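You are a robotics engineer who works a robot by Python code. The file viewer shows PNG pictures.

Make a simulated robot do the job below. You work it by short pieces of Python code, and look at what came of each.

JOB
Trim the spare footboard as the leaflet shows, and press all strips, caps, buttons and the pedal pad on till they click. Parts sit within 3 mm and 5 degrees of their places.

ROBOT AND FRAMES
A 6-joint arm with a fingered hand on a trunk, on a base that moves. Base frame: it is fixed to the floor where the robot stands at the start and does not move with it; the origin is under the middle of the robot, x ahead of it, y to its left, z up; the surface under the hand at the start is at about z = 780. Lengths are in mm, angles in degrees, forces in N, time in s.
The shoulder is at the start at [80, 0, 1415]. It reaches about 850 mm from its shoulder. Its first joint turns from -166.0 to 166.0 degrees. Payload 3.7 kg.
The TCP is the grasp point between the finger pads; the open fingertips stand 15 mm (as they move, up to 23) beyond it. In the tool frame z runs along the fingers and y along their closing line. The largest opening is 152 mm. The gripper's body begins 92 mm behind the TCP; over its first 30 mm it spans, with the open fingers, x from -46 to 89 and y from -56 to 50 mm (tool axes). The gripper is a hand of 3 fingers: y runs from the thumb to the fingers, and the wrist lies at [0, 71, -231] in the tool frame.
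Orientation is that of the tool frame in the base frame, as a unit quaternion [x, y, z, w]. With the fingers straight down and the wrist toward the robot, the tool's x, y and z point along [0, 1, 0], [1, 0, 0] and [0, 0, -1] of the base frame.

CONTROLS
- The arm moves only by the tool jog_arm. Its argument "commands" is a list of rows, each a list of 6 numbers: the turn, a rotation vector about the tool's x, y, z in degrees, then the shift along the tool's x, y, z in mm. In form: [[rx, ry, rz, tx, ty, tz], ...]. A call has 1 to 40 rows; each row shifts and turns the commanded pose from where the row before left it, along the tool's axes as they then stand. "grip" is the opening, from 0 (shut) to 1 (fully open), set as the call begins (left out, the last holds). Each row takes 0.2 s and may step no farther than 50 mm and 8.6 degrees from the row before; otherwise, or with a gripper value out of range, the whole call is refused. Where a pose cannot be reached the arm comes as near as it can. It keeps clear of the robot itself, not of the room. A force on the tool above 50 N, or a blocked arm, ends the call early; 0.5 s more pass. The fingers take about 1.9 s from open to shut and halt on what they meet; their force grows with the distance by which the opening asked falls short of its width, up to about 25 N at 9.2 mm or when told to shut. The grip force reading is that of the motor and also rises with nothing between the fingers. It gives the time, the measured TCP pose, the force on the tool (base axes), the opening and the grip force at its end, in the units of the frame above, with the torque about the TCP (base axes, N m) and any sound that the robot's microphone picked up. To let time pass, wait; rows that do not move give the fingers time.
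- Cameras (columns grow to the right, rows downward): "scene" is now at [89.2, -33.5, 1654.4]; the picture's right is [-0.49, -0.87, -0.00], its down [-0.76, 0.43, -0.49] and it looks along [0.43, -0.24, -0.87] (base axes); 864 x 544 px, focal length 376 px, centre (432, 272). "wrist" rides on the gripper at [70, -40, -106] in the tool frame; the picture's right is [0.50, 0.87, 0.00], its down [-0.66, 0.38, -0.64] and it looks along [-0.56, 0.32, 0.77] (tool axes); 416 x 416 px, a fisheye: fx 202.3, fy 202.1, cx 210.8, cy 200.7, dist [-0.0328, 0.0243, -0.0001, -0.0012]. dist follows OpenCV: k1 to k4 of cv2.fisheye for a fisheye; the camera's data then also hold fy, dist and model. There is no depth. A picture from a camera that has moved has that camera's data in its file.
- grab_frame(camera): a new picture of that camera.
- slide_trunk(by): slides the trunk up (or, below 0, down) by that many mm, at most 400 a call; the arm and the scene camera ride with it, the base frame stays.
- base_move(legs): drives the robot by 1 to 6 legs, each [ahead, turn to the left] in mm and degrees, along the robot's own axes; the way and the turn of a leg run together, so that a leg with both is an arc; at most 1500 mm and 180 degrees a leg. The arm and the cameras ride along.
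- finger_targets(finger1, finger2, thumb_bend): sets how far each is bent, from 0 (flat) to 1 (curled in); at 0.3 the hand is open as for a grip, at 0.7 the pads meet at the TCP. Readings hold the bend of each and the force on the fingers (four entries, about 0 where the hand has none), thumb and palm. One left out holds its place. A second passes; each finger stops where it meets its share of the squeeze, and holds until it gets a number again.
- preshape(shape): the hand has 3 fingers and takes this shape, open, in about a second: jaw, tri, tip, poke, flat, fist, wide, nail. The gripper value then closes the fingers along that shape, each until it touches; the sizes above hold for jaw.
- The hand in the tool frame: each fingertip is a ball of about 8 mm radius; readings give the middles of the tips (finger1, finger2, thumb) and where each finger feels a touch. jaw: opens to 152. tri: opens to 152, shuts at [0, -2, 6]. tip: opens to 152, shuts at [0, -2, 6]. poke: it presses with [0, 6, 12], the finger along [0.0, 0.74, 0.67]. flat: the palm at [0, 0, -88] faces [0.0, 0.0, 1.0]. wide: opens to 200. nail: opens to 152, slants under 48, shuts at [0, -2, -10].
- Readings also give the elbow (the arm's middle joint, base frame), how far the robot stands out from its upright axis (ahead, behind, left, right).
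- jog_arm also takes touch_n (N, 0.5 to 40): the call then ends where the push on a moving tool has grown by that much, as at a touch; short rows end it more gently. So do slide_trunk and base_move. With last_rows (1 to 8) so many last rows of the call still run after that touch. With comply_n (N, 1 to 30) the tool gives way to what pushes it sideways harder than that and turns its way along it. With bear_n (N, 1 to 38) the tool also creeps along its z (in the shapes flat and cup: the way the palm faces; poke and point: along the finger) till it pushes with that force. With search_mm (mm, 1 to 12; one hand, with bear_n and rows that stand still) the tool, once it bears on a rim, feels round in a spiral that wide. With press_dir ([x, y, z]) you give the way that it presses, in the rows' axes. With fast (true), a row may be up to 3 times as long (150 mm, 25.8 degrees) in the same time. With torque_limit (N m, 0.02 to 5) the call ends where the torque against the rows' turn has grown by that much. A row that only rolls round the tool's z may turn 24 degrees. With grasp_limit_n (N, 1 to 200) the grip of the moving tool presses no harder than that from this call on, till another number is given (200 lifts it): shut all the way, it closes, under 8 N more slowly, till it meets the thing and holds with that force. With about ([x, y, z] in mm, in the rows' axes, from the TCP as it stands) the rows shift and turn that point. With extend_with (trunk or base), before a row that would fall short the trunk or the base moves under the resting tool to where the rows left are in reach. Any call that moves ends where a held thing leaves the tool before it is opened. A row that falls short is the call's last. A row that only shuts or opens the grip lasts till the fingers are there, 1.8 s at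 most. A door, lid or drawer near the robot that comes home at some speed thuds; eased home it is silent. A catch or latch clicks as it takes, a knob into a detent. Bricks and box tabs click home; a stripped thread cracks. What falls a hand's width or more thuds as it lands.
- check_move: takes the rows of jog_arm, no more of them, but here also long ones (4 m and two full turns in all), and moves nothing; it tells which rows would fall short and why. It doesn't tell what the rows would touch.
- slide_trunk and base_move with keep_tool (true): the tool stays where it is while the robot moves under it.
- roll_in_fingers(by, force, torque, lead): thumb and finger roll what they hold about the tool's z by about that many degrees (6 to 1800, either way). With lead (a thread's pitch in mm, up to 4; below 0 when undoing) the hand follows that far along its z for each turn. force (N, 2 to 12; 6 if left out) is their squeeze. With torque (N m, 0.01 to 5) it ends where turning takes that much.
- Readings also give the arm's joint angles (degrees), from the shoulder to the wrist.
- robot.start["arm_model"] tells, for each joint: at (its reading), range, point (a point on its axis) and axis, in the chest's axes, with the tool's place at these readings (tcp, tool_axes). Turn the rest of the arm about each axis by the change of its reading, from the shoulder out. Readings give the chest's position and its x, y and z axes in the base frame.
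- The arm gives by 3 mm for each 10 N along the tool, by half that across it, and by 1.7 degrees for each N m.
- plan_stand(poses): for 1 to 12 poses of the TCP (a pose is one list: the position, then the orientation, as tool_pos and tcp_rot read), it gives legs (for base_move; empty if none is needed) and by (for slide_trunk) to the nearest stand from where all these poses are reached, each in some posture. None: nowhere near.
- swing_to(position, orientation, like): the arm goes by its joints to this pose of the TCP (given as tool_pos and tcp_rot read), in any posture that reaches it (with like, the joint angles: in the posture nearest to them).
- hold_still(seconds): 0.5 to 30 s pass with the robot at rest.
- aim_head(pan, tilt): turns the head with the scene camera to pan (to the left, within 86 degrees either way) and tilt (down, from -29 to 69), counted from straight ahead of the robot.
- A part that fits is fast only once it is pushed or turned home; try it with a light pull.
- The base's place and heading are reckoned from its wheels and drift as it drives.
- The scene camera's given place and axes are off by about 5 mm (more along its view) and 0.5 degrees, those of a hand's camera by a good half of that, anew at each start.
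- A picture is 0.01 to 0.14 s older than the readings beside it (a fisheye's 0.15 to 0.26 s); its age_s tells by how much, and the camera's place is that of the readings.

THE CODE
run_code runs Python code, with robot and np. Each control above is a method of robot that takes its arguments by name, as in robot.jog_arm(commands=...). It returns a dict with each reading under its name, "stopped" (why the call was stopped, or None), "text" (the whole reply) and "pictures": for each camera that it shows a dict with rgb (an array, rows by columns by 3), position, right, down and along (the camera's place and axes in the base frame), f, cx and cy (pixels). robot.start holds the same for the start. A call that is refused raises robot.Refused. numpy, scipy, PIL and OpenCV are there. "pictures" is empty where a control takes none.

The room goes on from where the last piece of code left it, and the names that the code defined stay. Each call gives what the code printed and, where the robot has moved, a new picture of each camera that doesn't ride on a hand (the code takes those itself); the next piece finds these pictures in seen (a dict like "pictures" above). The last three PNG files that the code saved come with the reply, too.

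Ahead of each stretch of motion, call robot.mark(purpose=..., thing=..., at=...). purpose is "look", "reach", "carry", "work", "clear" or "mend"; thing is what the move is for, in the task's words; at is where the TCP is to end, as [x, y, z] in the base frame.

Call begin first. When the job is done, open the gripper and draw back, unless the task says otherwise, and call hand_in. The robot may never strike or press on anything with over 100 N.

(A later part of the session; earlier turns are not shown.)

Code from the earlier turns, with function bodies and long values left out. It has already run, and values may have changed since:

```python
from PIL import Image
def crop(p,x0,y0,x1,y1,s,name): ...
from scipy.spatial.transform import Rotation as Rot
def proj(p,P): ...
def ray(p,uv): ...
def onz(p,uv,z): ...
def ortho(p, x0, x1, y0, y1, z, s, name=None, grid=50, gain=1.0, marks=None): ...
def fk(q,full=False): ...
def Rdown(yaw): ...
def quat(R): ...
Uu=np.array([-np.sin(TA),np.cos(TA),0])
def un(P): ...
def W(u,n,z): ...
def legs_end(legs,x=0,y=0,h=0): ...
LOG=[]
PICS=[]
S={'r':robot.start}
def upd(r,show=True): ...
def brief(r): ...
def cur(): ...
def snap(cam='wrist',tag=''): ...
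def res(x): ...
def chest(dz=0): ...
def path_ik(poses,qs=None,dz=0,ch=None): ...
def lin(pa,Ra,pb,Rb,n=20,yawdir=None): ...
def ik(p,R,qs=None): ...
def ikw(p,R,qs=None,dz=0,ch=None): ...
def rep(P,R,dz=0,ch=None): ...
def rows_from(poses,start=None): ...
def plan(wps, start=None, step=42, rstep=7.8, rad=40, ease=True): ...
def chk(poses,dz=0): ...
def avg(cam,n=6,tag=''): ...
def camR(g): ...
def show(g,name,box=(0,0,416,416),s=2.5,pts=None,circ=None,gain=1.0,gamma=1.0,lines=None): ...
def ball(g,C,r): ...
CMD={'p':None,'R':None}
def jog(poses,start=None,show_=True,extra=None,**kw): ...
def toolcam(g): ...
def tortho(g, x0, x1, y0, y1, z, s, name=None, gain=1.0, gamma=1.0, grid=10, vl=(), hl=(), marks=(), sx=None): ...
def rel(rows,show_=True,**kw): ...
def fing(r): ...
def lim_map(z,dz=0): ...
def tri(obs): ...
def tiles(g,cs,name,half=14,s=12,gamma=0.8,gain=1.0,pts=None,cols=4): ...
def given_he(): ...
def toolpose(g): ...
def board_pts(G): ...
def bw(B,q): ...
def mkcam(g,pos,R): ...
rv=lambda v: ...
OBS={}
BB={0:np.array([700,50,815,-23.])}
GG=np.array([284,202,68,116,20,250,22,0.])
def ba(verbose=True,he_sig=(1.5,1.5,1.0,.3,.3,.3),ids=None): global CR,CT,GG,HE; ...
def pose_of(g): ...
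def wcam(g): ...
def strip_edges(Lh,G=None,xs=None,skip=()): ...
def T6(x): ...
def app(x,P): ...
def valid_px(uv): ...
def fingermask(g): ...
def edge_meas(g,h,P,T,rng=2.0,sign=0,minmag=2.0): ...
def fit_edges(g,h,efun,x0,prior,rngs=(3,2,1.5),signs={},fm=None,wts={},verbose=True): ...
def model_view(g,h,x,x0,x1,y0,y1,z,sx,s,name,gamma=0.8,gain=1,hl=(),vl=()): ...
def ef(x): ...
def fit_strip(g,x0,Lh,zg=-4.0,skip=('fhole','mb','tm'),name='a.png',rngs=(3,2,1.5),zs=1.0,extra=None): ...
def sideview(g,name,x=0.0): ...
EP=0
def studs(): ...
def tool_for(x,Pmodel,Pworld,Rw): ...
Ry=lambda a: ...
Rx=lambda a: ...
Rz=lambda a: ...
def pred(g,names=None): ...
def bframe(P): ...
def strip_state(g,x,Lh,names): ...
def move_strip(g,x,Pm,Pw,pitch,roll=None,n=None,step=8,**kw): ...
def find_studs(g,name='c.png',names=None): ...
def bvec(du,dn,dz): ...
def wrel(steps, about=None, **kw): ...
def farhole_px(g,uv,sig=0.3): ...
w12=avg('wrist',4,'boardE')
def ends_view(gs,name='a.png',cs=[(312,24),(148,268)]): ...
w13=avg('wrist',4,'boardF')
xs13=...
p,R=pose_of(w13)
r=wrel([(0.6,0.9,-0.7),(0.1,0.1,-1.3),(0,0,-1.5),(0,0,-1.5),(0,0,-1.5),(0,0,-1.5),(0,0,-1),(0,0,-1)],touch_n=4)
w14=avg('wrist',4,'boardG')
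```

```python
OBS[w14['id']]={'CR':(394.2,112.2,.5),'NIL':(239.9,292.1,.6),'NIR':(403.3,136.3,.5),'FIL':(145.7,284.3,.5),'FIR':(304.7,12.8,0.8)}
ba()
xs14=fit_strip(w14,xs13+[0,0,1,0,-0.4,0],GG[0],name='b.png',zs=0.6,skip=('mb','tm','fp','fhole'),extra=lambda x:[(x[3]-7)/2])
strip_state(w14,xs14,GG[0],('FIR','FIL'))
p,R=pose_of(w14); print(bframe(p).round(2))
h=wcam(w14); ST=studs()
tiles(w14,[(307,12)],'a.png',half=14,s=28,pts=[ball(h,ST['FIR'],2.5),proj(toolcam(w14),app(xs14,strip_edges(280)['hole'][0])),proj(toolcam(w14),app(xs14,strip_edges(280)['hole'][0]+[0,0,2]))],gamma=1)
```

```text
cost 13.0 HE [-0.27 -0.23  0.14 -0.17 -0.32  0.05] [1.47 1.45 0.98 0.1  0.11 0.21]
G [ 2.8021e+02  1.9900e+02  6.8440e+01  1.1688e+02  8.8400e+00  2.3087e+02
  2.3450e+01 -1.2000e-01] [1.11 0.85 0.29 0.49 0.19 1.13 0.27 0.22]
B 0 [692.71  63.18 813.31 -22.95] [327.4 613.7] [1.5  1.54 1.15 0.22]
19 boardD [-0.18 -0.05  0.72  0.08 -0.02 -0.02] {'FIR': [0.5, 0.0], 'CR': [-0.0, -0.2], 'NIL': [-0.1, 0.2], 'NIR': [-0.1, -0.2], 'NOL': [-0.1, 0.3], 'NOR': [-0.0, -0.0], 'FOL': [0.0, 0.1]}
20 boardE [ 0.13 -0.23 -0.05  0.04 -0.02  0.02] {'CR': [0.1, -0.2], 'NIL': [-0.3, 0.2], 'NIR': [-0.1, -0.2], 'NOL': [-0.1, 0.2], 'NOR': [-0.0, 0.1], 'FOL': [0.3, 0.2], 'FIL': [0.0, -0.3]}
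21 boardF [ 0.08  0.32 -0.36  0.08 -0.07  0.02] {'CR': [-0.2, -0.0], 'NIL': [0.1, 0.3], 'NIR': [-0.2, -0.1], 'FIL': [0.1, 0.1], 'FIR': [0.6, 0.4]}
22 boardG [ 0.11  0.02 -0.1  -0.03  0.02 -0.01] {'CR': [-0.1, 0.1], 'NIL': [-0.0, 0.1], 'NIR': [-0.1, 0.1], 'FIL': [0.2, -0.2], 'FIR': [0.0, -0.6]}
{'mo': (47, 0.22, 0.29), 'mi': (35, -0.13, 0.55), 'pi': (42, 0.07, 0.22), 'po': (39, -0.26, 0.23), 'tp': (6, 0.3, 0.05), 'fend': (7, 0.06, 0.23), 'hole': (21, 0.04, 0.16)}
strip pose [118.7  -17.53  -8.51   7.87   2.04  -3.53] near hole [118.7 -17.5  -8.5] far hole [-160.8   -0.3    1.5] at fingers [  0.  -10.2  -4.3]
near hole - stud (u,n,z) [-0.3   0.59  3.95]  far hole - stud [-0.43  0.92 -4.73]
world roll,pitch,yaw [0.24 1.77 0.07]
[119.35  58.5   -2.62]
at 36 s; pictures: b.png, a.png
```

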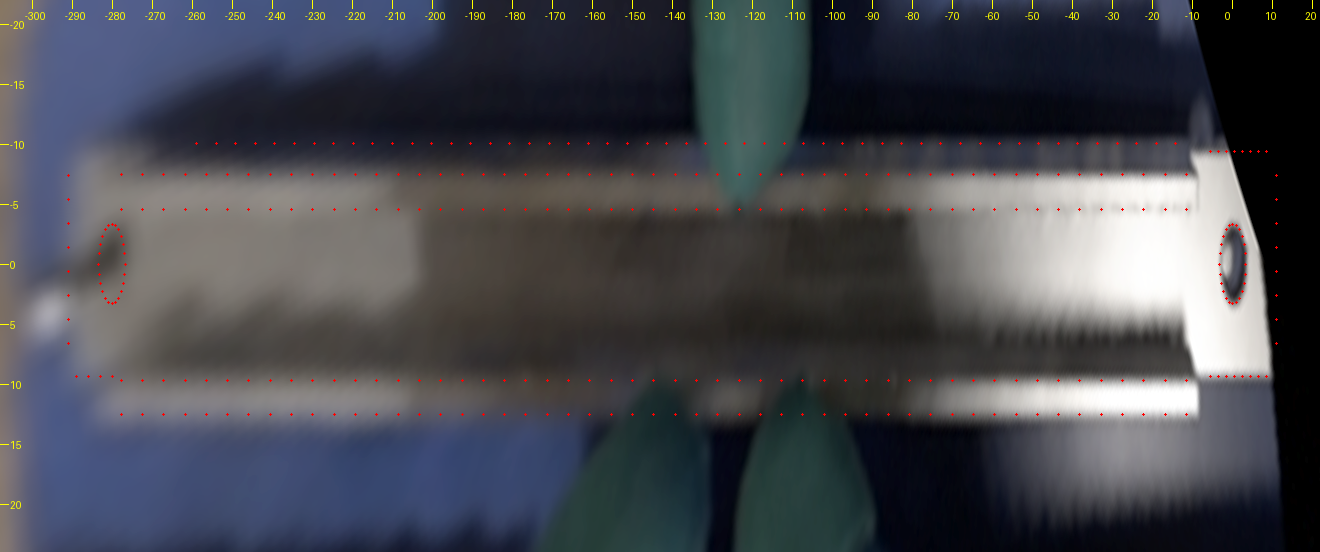

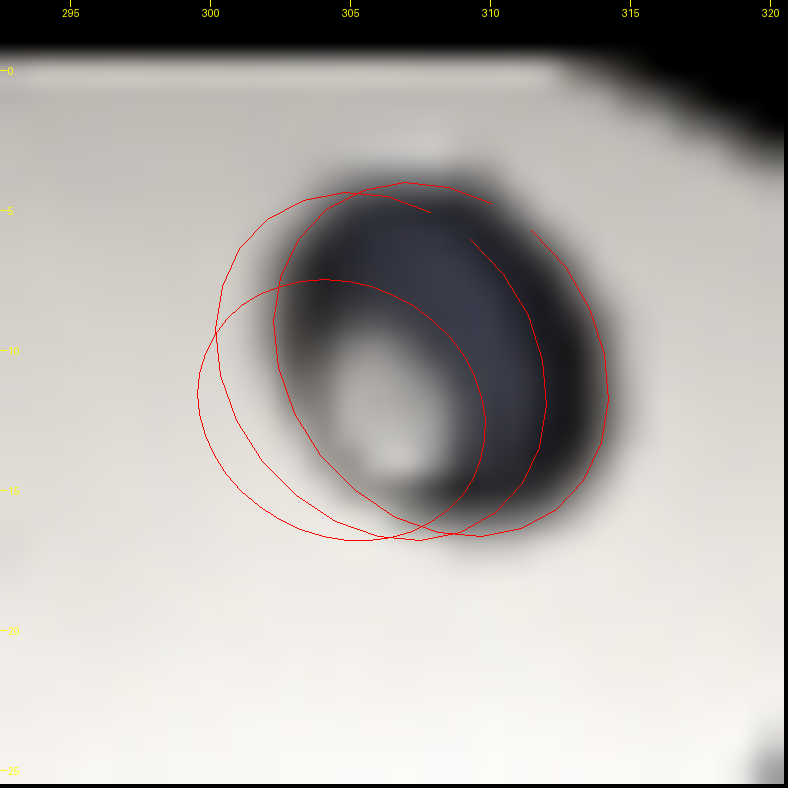

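```python
def down_in_tool():
    p,R=cur(); return (R.T@np.array([0,0,-1.])).tolist()
r=rel([[0,0,0,0,0,0]]*6,bear_n=4,press_dir=down_in_tool()); fing(r)
p,R=cur(); print('F tool',(R.T@r['wrist_force']).round(2),'T tool',(R.T@r['torque']).round(3))
w15=avg('wrist',4,'boardH')
ends_view([w14,w15],cs=[(308,22),(148,278)])
show(w15,'b.png',gamma=0.8)
```

```text
t 38.1 pos [793.1, 149.6, 810.6] un [446.1 672.6] yaw -26.80 z [-0.1197  0.0575 -0.9911] F [3.0, -1.2, 3.5] T [-0.06, 0.14, 0.06] w 22.4 gf 8.0 stop None {'mean force': [2.4, -0.76, 2.6], 'touch': [[10.5, 0.7, -5.2], [-13.9, 2.2, -6.5], [2.1, -18.0, -6.1]], "joints allow a turn about the tool's z of": [20.0, -30.0]}
   tips [[12.4, 6.6, -10.5], [-15.0, 9.4, -11.7], [-0.4, -24.6, -9.8]] ff [12.6, 2.8, 0.1, 0.0, 9.6, 0.0] bend [0.73, 0.71, 0.53]
F tool [-0.27 -2.73 -3.9 ] T tool [-0.098  0.124 -0.044]
at 38 s; pictures: scene, a.png, b.png
```

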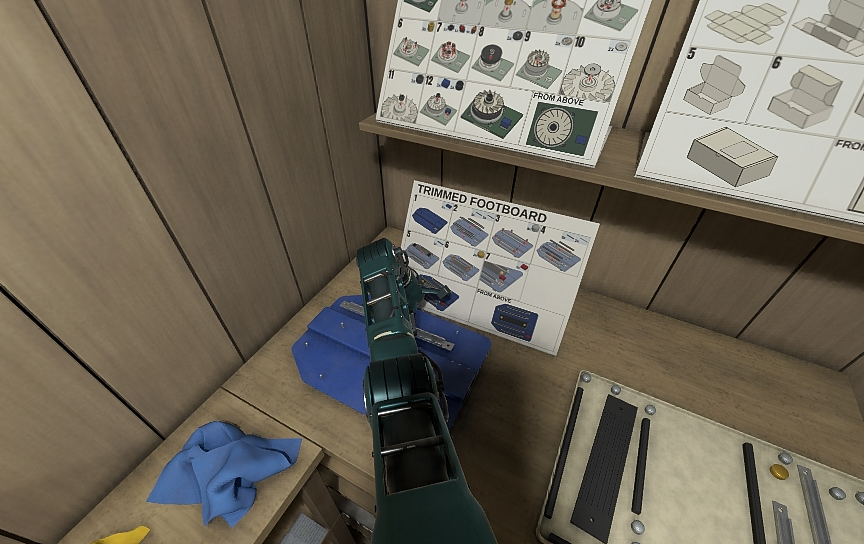

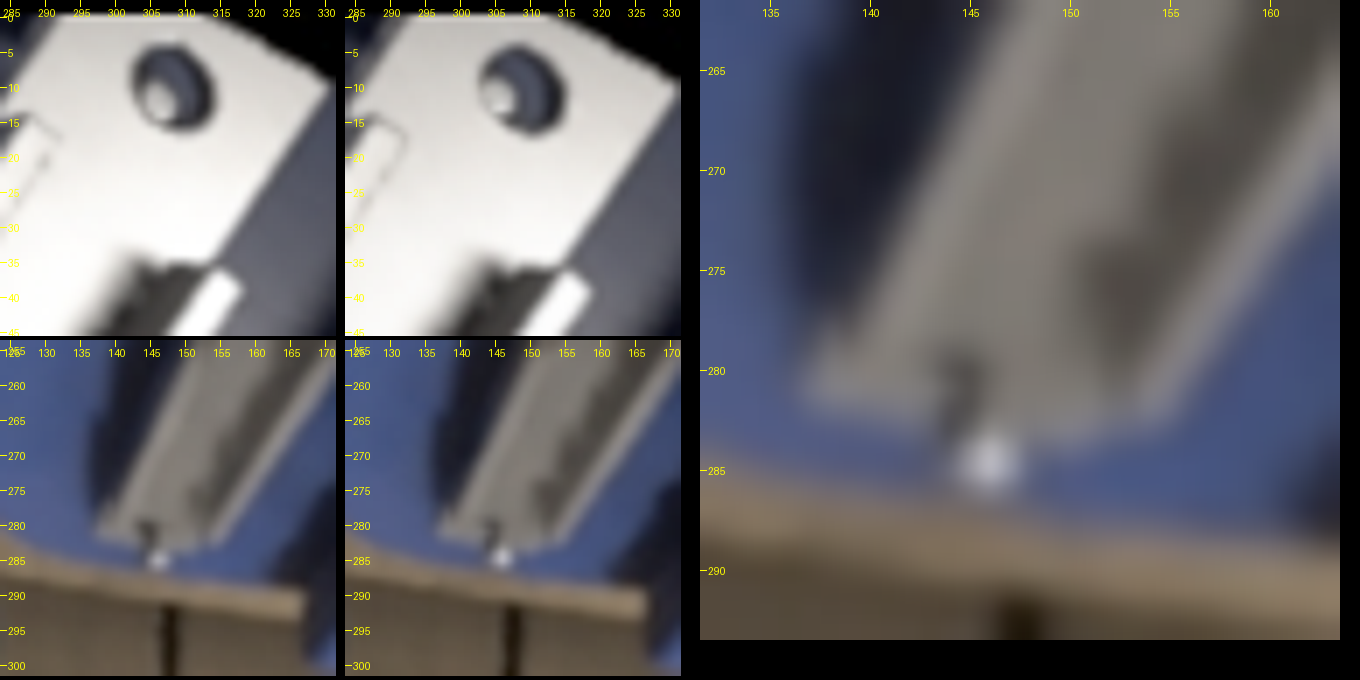

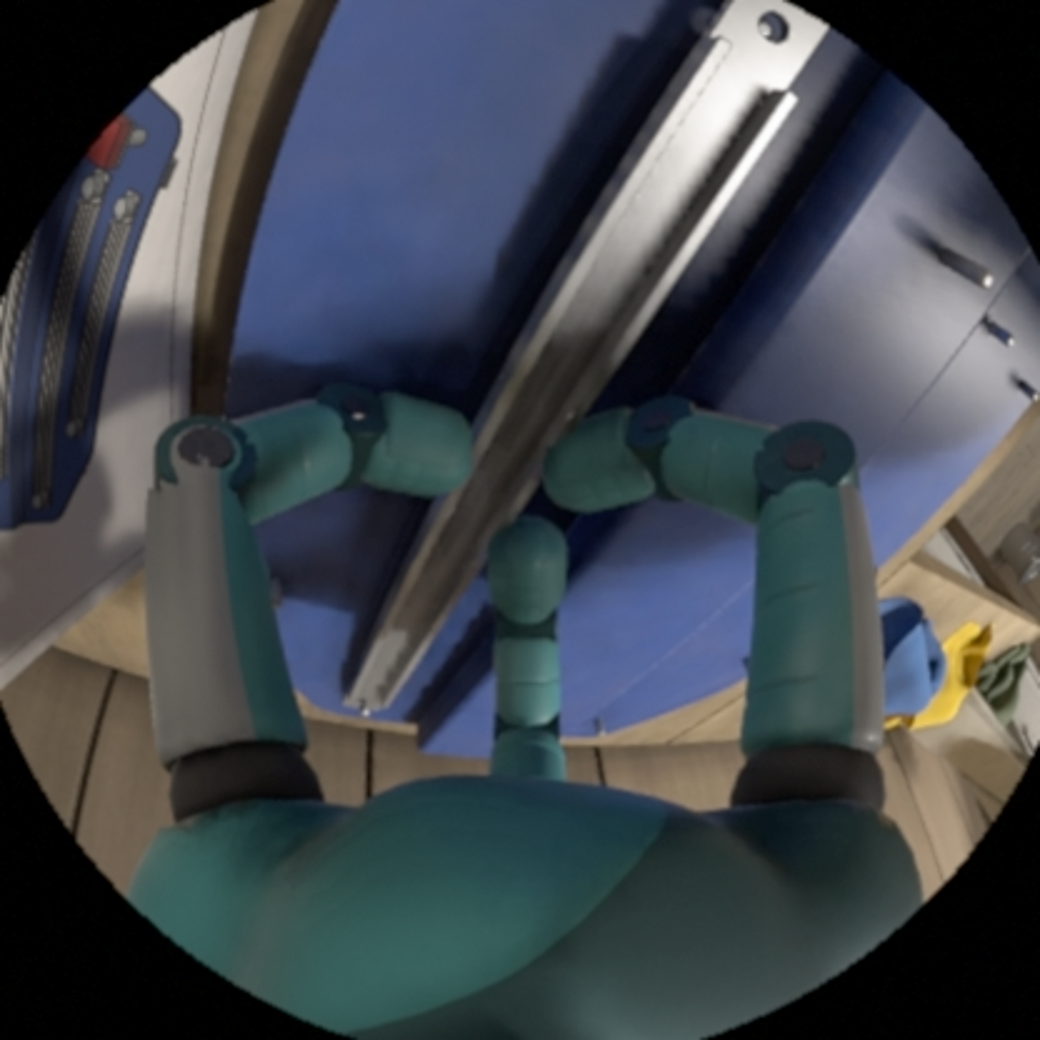

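```python
r=rel([[-0.8,0,0,0,0,-0.4],[-1,0,0,0,0,0],[-1,0,0,0,0,0],[-0.6,0,0,0,0,0]],about=[30,22,-12],touch_n=5); fing(r)
p,R=cur(); print('F tool',(R.T@r['wrist_force']).round(2),'T tool',(R.T@r['torque']).round(3))
w16=avg('wrist',4,'boardI')
ends_view([w15,w16],cs=[(308,22),(148,278)])
```

```text
t 39.4 pos [792.5, 149.8, 810.1] un [446. 672.] yaw -26.77 z [-0.1731  0.0758 -0.982 ] F [3.1, -0.6, 0.8] T [0.03, 0.07, 0.1] w 21.8 gf 7.8 stop None {'touch': [[9.6, -0.4, -4.4], [-15.3, 2.2, -5.4], [2.3, -17.5, -4.3]], "joints allow a turn about the tool's z of": [10.0, -30.0]}
   tips [[12.4, 6.6, -10.5], [-15.0, 9.4, -11.7], [-0.4, -24.6, -9.8]] ff [10.0, 3.6, 0.0, 0.0, 10.3, 0.1] bend [0.73, 0.71, 0.53]
F tool [-0.85 -2.83 -1.37] T tool [-0.075  0.024 -0.098]
at 39 s; pictures: scene, a.png
```

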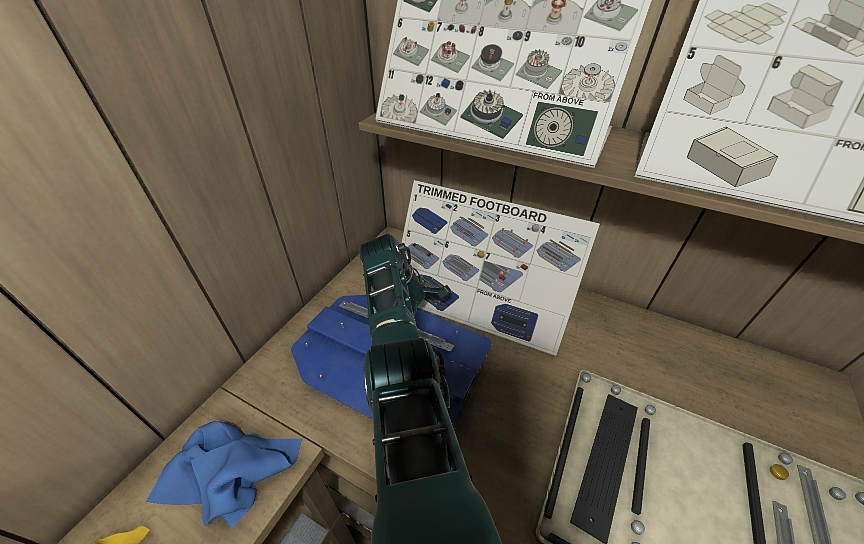

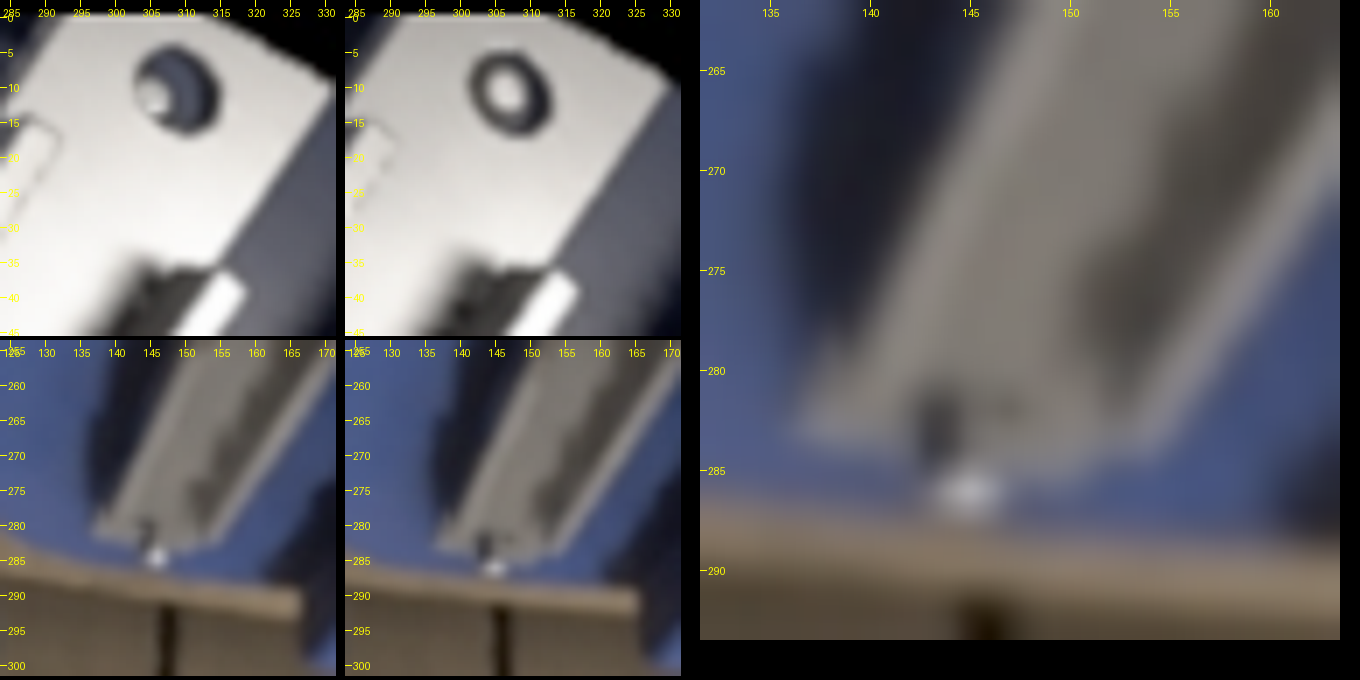

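```python
robot.mark(purpose='clear',thing='long metal strip',at=(cur()[0]+bvec(0,3.5,22)).round().tolist())
r=wrel([(0,1.8,1.5),(0,1.7,2),(0,0,3),(0,0,7),(0,0,8)],grip=0.26); fing(r)
w17=avg('wrist',4,'boardJ')
show(w17,'b.png',gamma=0.8); find_studs(w17)
```

```text
t 40.8 pos [794.4, 149.7, 829.5] un [446.7 673.8] yaw -26.90 z [-0.1669  0.0775 -0.9829] F [0.3, -0.2, 0.4] T [-0.04, 0.0, 0.02] w 38.8 gf 0.1 stop None {"joints allow a turn about the tool's z of": [10.0, -30.0]}
   tips [[25.2, 13.5, -9.5], [-24.3, 14.4, -9.9], [-0.1, -28.2, -10.0]] ff [0.1, 0.0, 0.0, 0.1, 0.0, 0.1] bend [0.64, 0.65, 0.51]
{'FOL': [113.2, 226.4], 'FIL': [146.5, 271.2], 'FIR': [287.7, 14.1], 'CR': [370.7, 98.6], 'NIL': [236.9, 277.4], 'NIR': [384.6, 122.2], 'NOL': [293.9, 251.2], 'NOR': [396.5, 143.3]}
at 41 s; pictures: scene, b.png, c.png
```

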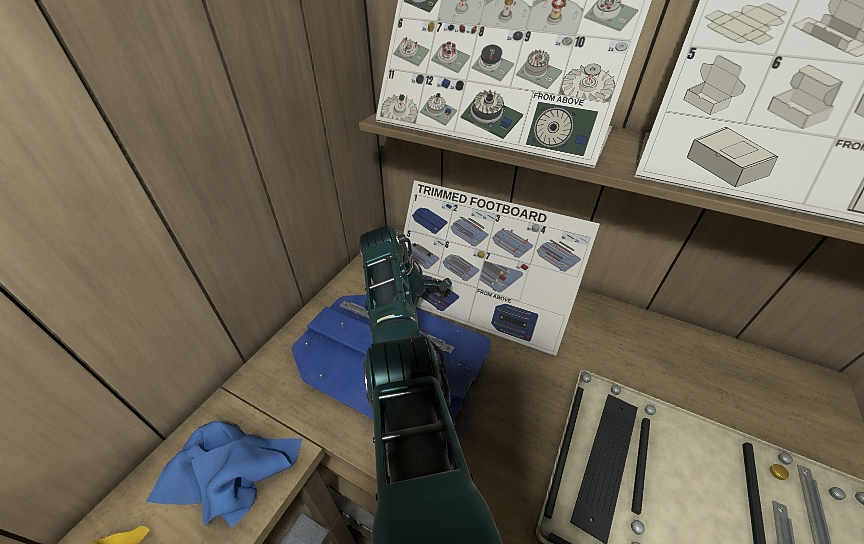

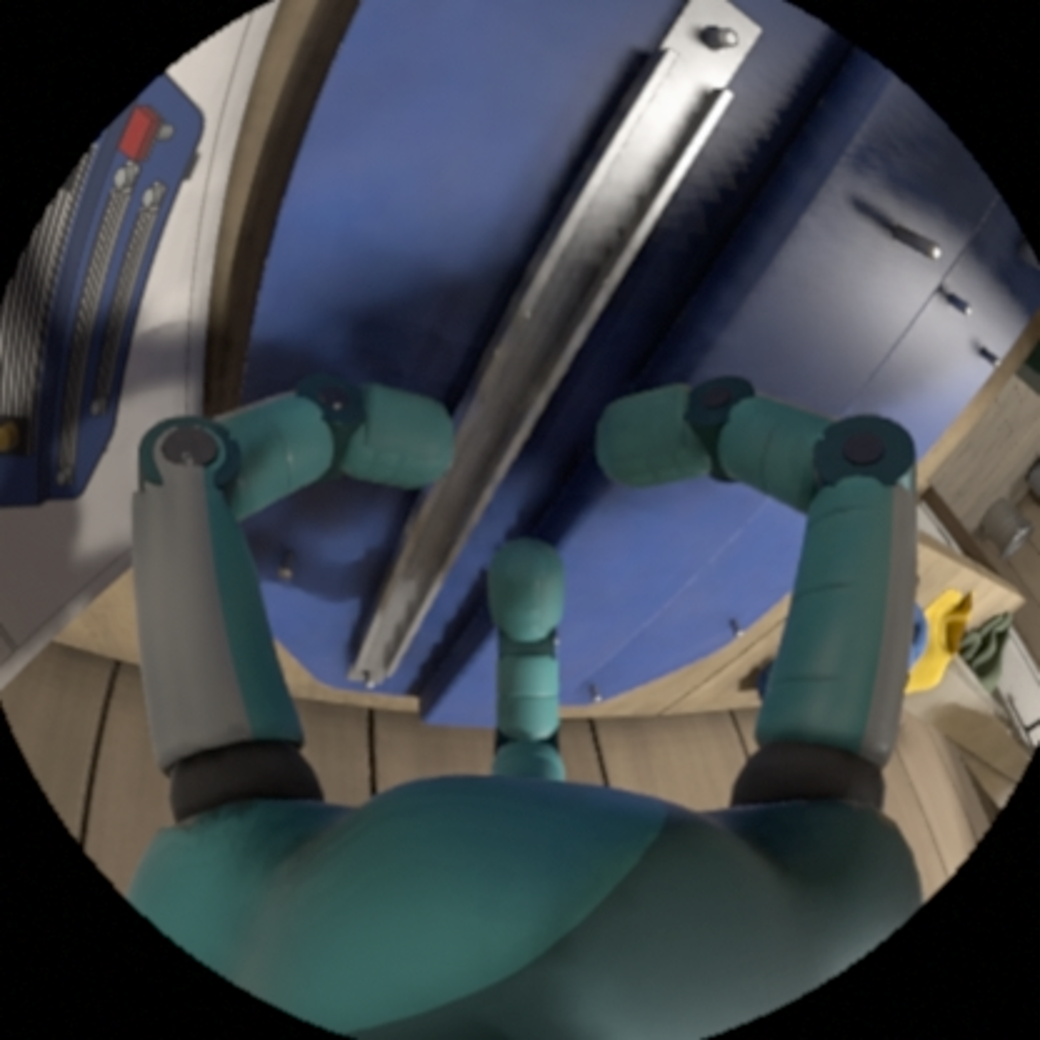

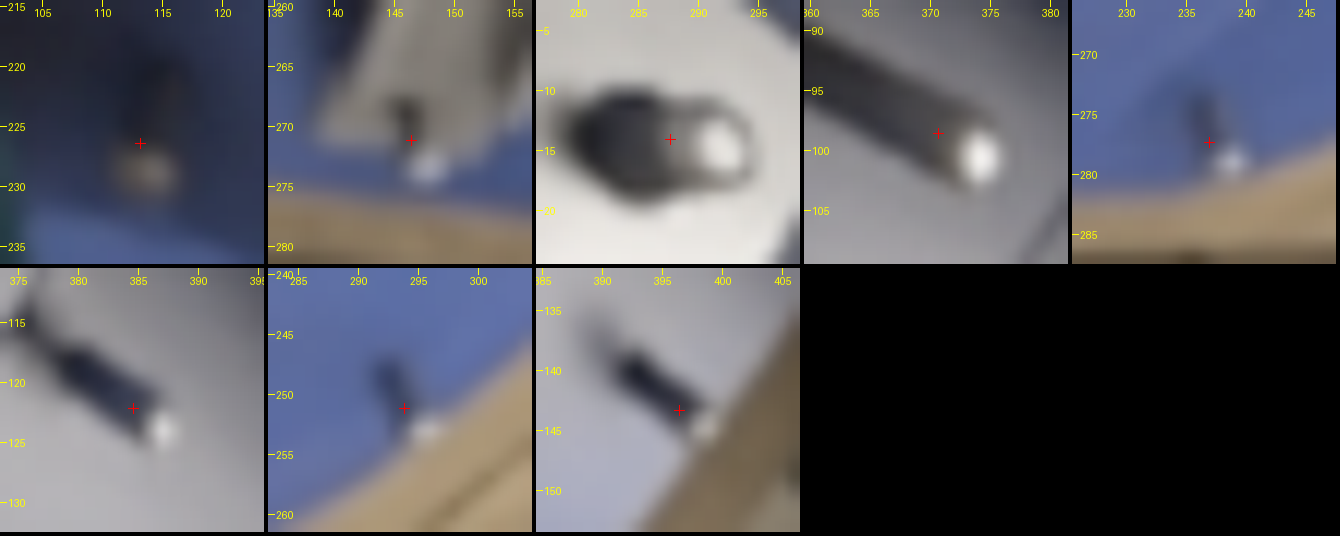

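```python
OBS[w17['id']]={'CR':(373.5,100.4,.5),'NIL':(238.2,278.6,.5),'NIR':(386.3,123.7,.5),'FIL':(147.4,272.9,.5),'FIR':(290.7,14.8,0.4),'FOL':(113.6,228.4,.5),'NOL':(295.3,252.6,.5),'NOR':(398.0,144.4,.5)}
ba(False)
def seated_fit(g,a,b,Lh,z0=-5,name='a.png',verbose=True):
    # strip lying on the board: fit in the board's frame
    h=wcam(g); ST=studs(); Rb=Rdown(BB[EP][3]); e=Rot.from_matrix(Rb).as_euler('xyz',degrees=True)
    hh=mkcam(g,Rb.T@(h['position']-ST[a]),Rb.T@camR(h))
    E=strip_edges(Lh,skip=('fhole','mb','tm','fp','hole'))
    x=fit_edges(g,hh,lambda x:E,[0,0,-z0,0,0,0],lambda x:[x[0]/0.4,x[1]/0.4,x[3]/0.5,x[5]/0.12],rngs=(2,1.5),verbose=verbose)
    print('seated: near end height',round(-x[2],2),'far',round(-app(x,[-Lh,0,0])[2],2),x.round(2))
    if name:
        I=model_view(g,hh,x,-Lh-28,22,-22,24,0,4,12,None)
        for k,(P,T) in strip_edges(Lh).items(): I.put(P)
        I.save(name)
    return x
x=seated_fit(w17,'FIR','FIL',GG[0])
ST=studs(); Pm=(ST['FIR']+ST['FIL'])/2+bvec(0,-2,0); Rb=Rdown(BB[0][3])
robot.mark(purpose='work',thing='long metal strip',at=(Pm+[0,0,-1]).round().tolist())
st=pose_of(w17)
ps=plan([(Pm+[0,0,16],Rb),(Pm+[0,0,6],Rb)],start=st,step=8,rstep=3.5,rad=6)
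r=jog(ps,start=st,grip=0.0,grasp_limit_n=8); fing(r)
r=rel([[0,0,0,0,0,2]]*6,touch_n=4); fing(r)
w18=avg('wrist',4,'press1'); show(w18,'b.png',gamma=0.8)
```

```text
{'mo': (45, 0.2, 0.22), 'mi': (31, -0.15, 0.59), 'pi': (51, 0.12, 0.15), 'po': (51, -0.26, 0.16), 'tp': (8, 0.29, 0.05), 'end': (3, -0.03, 0.01), 'fend': (7, 0.22, 0.54)}
seated: near end height -6.4 far -5.35 [ 0.06 -0.43  6.4  -0.39 -0.22  0.08]
t 42.4 pos [809.8, 166.0, 823.6] un [467.7 681.6] yaw -23.00 z [-0.0044  0.0067 -1.    ] F [0.2, 0.0, -1.3] T [-0.02, 0.0, 0.07] w 4.0 gf 0.0 stop None {"joints allow a turn about the tool's z of": [20.0, -30.0]}
   tips [[7.0, 5.1, -10.7], [-9.1, 6.1, -10.0], [-0.8, -11.0, -10.1]] ff [0.0, 0.0, 0.0, 0.0, 0.1, 0.1] bend [0.74, 0.74, 0.61]
t 44.0 pos [809.0, 165.3, 812.0] un [466.7 681.2] yaw -23.00 z [-0.0033  0.005  -1.    ] F [-0.5, 0.0, 1.8] T [0.02, 0.03, -0.02] w 0.1 gf 8.1 stop None {"joints allow a turn about the tool's z of": [20.0, -30.0]}
   tips [[5.9, 3.0, -8.3], [-5.6, 3.6, -9.8], [0.6, -6.7, -10.0]] ff [0.1, 0.1, 0.0, 0.0, 0.0, 0.0] bend [0.75, 0.75, 0.89]
at 44 s; pictures: scene, a.png, b.png
```

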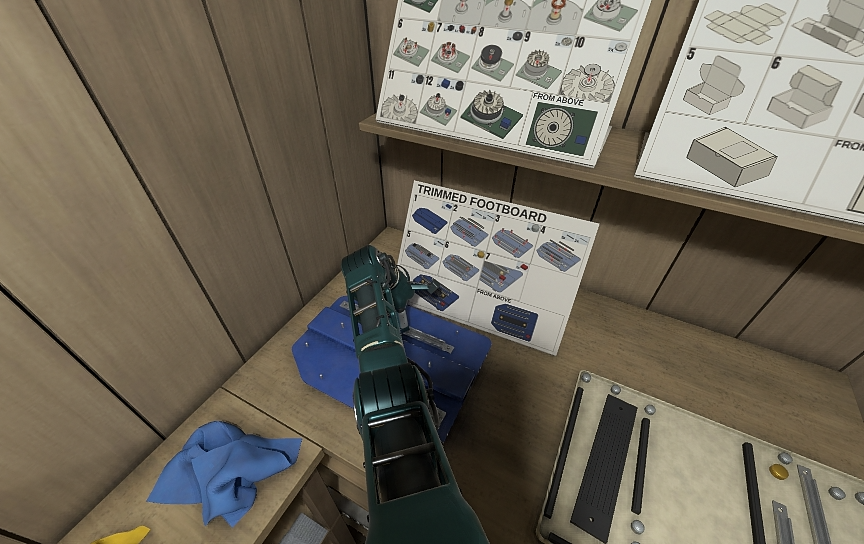

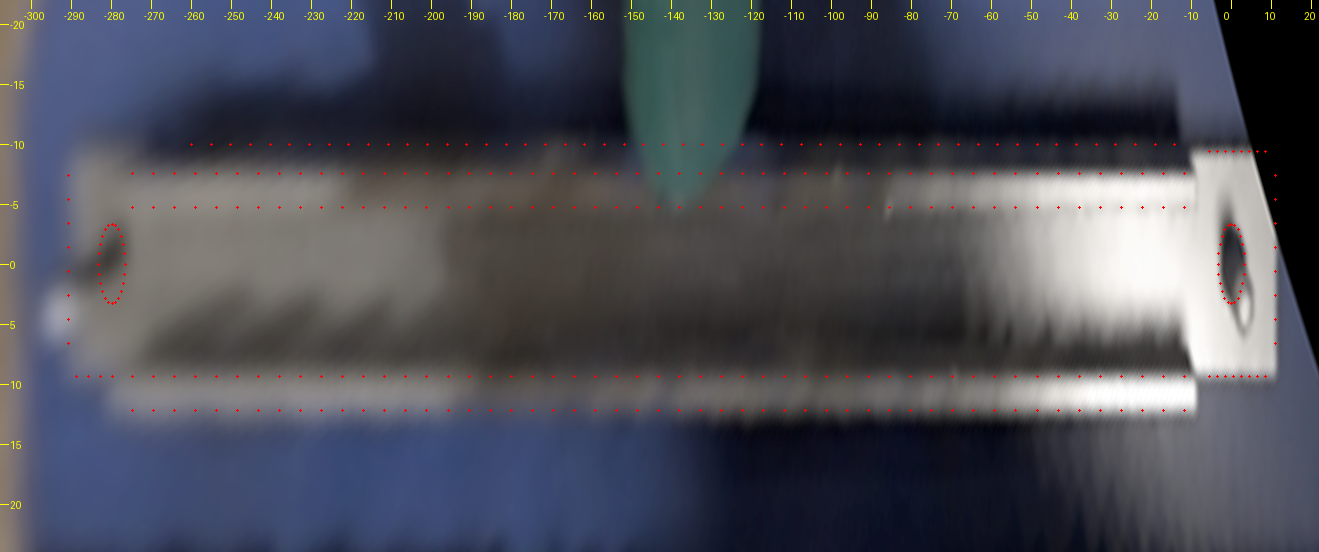

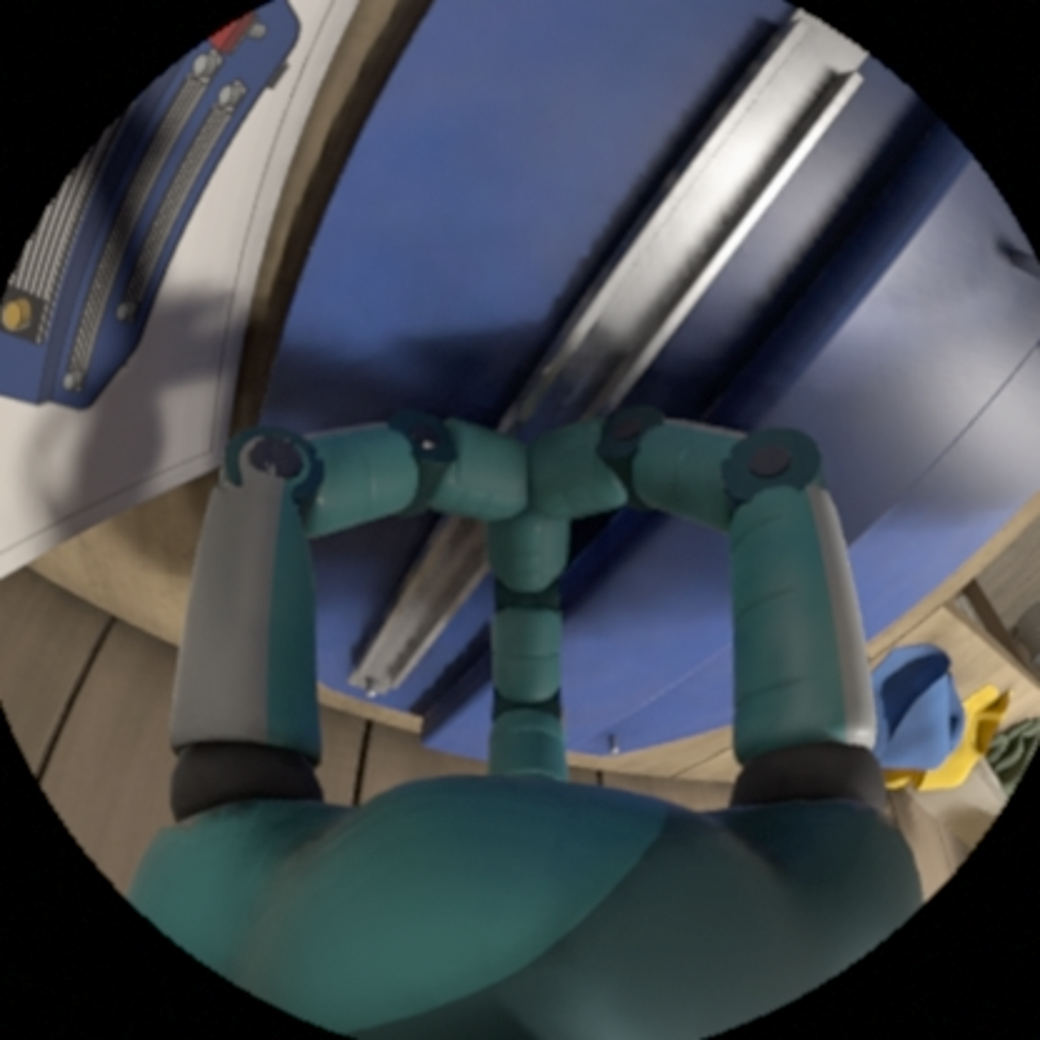

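```python
r=rel([[0,0,0,0,0,0]]*6,bear_n=25); fing(r); print(r['text'])
w19=avg('wrist',4,'press1b'); show(w19,'b.png',gamma=0.8)
```

```text
t 45.4 pos [809.8, 164.6, 810.4] un [466.4 682.2] yaw -22.84 z [ 0.0094  0.0039 -0.9999] F [-4.9, -1.4, 24.8] T [-0.05, 0.09, -0.02] w 0.1 gf 8.5 stop None {'mean force': [-2.51, -1.17, 18.0], 'touch': [[4.2, 5.2, -5.7], None, [0.3, -4.5, -7.0]], "joints allow a turn about the tool's z of": [20.0, -30.0]}
   tips [[6.3, 4.2, -11.2], [-5.7, 3.0, -10.5], [0.1, -7.1, -10.8]] ff [37.3, 0.0, 0.0, 0.0, 20.7, 0.1] bend [0.75, 0.76, 0.9]
time: 45.4
tool_pos: [809.8, 164.6, 810.4]
tcp_rot: [-0.553, 0.833, -0.001, 0.005]
wrist_force: [-4.9, -1.4, 24.8]
mean force: [-2.51, -1.17, 18.0]
torque: [-0.05, 0.09, -0.02]
gripper_width: 0.1
grip_force: 8.5
shape: nail
bend: [0.75, 0.76, 0.9]
finger forces: [37.3, 0.0, 0.0, 0.0, 20.7, 0.1]
fingertips: [[6.3, 4.2, -11.2], [-5.7, 3.0, -10.5], [0.1, -7.1, -10.8]]
touch: [[4.2, 5.2, -5.7], -, [0.3, -4.5, -7.0]]
joint angles: [-42.7, 52.8, 0.0, 44.5, -27.8, -67.7, -133.6]
elbow: [495.9, 107.4, 1037.3]
joints allow a turn about the tool's z of: [20.0, -30.0]
trunk travel left (down, up): [-578.0, 262.0]
robot x, y, heading: [148.6, 39.7, -23.6]
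stands out: [625.0, 268.0, 438.0, 304.0]
chest position: [141.7, 38.4, 1217.0]
chest axes: [[0.9185, -0.3955, 0.0037], [0.3955, 0.9185, 0.0026], [-0.0044, -0.0009, 1.0]]
head pan, tilt: [27.9, 42.0]
at 45 s; pictures: scene, b.png
```

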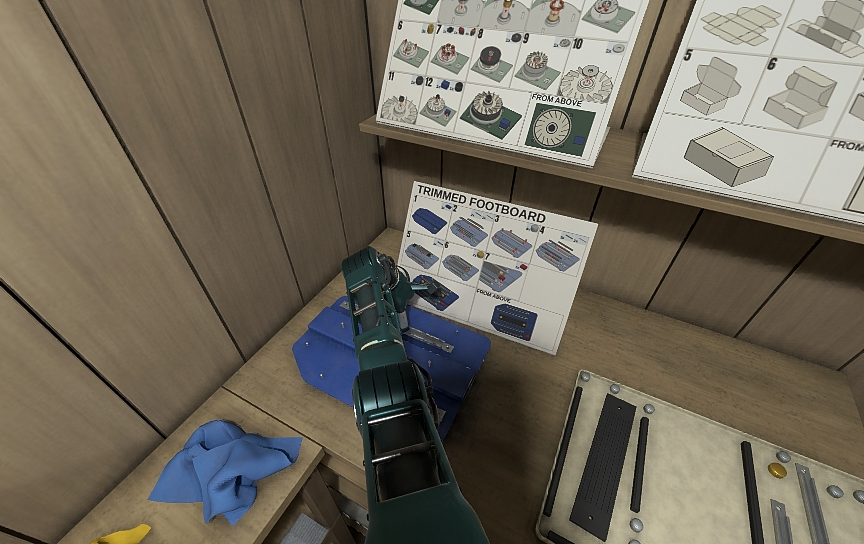

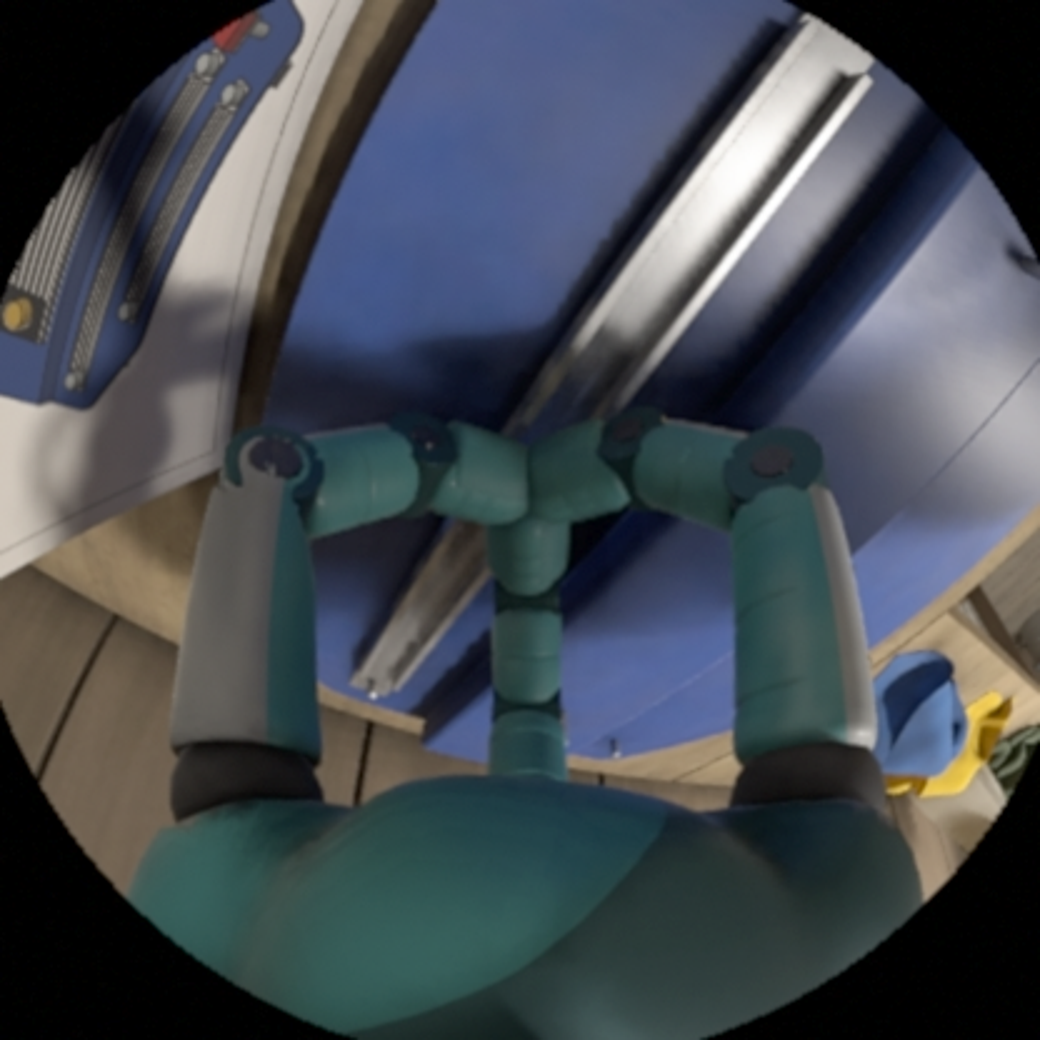

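```python
r=rel([[0,0,0,0,0,0]]*6,bear_n=38); fing(r)
w20=avg('wrist',4,'press1c')
O=Image.new('RGB',(1360,680))
for i,g in enumerate((w18,w19,w20)):
    O.paste(tiles(g,[(335,22),(149,273)],None,half=16,s=10,cols=1),(i*345,0))
O.save('a.png')
```

```text
t 46.8 pos [809.9, 165.2, 810.1] un [467. 682.] yaw -23.16 z [ 0.0167  0.0038 -0.9999] F [-6.3, -2.7, 38.8] T [-0.07, 0.21, -0.02] w 0.9 gf 8.0 stop None {'mean force': [-6.62, -2.23, 34.28], 'touch': [None, None, [-1.3, -4.1, -7.2]], "joints allow a turn about the tool's z of": [10.0, -30.0]}
   tips [[6.3, 4.2, -11.2], [-6.0, 4.0, -12.0], [0.1, -7.1, -10.8]] ff [0.1, 0.1, 0.0, 0.0, 25.2, 0.0] bend [0.76, 0.76, 0.91]
at 47 s; pictures: scene, a.png
```

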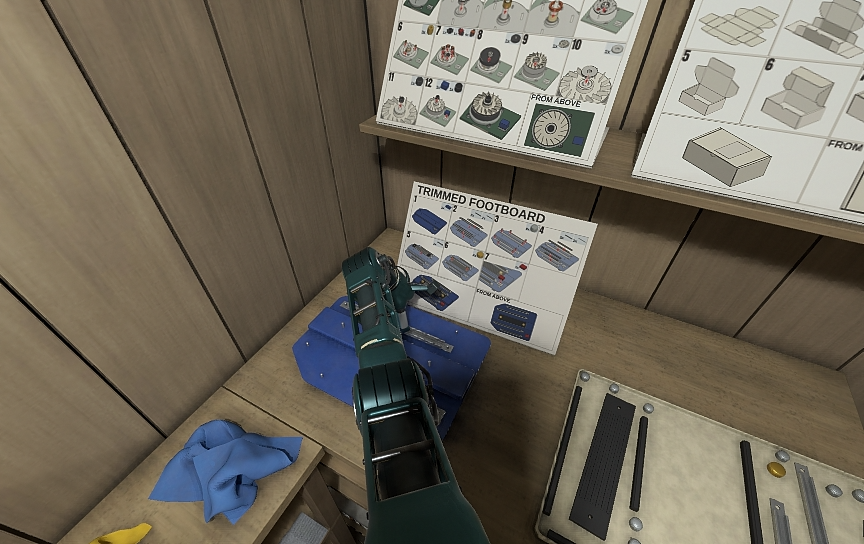

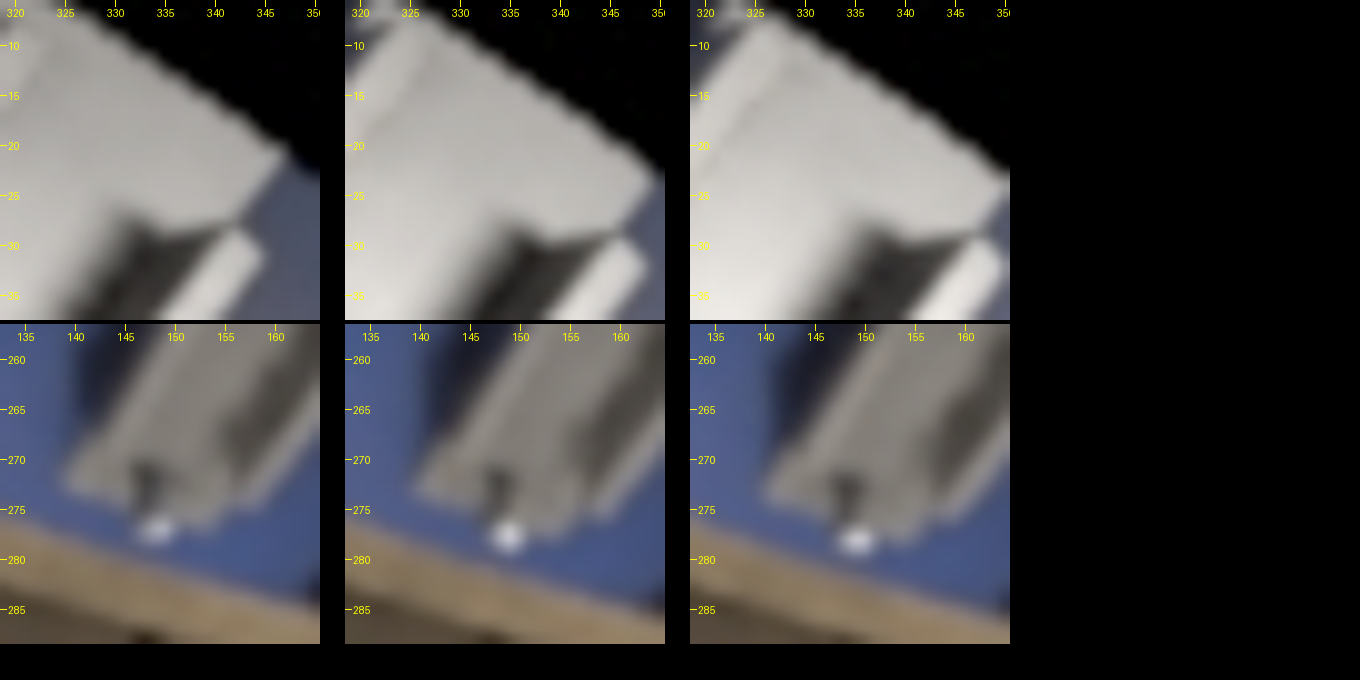

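```python
MOVES=[]
_jog_arm=robot.jog_arm
def do(rows,show_=True,**kw):
    rows=[[float(v) for v in x] for x in rows]; before=S['r']
    r=upd(robot.jog_arm(commands=rows,**kw),show_)
    MOVES.append(dict(rows=rows,kw=kw,before={k:v for k,v in before.items() if k!='pictures'},after={k:v for k,v in r.items() if k!='pictures'},npics=len(PICS),nlog=len(LOG)))
    return r
rel=do
def jog(poses,start=None,show_=True,extra=None,**kw):
    r=do(rows_from(poses,start)+(extra or []),show_,**kw); CMD['p'],CMD['R']=poses[-1]; return r
robot.mark(purpose='clear',thing='long metal strip',at=W(440,670,875).round().tolist())
p,R=cur(); st=(p-[0,0,11.5],Rdown(-23))   # the aim lies below the tool while it presses
ps=plan([(p+[0,0,25],Rdown(-23)),(W(440,670,878),Rdown(-26))],start=st,step=22,rad=20)
r=jog(ps,start=st)
w21=avg('wrist',4,'lift1')
robot.mark(purpose='reach',thing='second long metal strip',at=[425,-545,798])
r=upd(robot.preshape(shape='tip')); fing(r)
yawL2=-110.9; Rg=Rdown(yawL2); Pg=np.array([425,-545,0.])+Rg[:,1]*7+Rg[:,0]*2
ps=plan([(W(170,650,890),Rdown(-58)),(Pg+[0,0,880]+60*Uu,Rdown(-106)),(Pg+[0,0,830],Rg)],step=45,rstep=8,rad=90)
chk(ps); r=jog(ps,grip=0.29); fing(r)
w22=avg('wrist',4,'preL2'); show(w22,'a.png'); sideview(w22,'c.png',10)
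p,R=toolpose(w22)
tortho(w22,-190,170,-50,40,p[2]-785.8,8,'b.png',sx=3.7,hl=(-16.4,-7,2.4),gamma=0.8)
```

```text
t 48.5 pos [786.6, 146.8, 864.1] un [441.  667.7] yaw -25.73 z [-0.0015  0.0061 -1.    ] F [0.9, -0.5, 1.1] T [0.0, 0.02, 0.0] w 0.0 gf 8.1 stop None {"joints allow a turn about the tool's z of": [50.0, -30.0]}
t 49.4 pos [786.8, 146.9, 864.2] un [441.1 667.9] yaw -26.24 z [-4.0e-04  4.5e-03 -1.0e+00] F [-0.2, 0.4, 0.0] T [0.0, 0.03, 0.02] w 143.8 gf 0.1 stop None {}
   tips [[68.1, 40.5, 6.4], [-70.3, 39.6, 7.2], [-0.1, -79.7, 7.1]] ff [0.0, 0.0, 0.1, 0.0, 0.2, 0.0] bend [0.32, 0.32, 0.33]
max err 0.0 J6min -109 J7 -150..-136 J4min 62 elbow zmin 937 (n 397)
t 54.1 pos [425.0, -544.6, 833.1] un [-336.6  603.2] yaw -110.62 z [-9.0e-04  6.3e-03 -1.0e+00] F [-0.5, 0.3, 0.4] T [-0.03, 0.01, 0.03] w 44.2 gf 0.1 stop None {"joints allow a turn about the tool's z of": [40.0, -30.0]}
   tips [[25.4, 14.7, 6.8], [-26.3, 15.3, 6.4], [0.4, -30.5, 6.7]] ff [0.0, 0.1, 0.0, 0.0, 0.1, 0.0] bend [0.58, 0.59, 0.58]
at 54 s; pictures: scene, a.png, c.png, b.png
```

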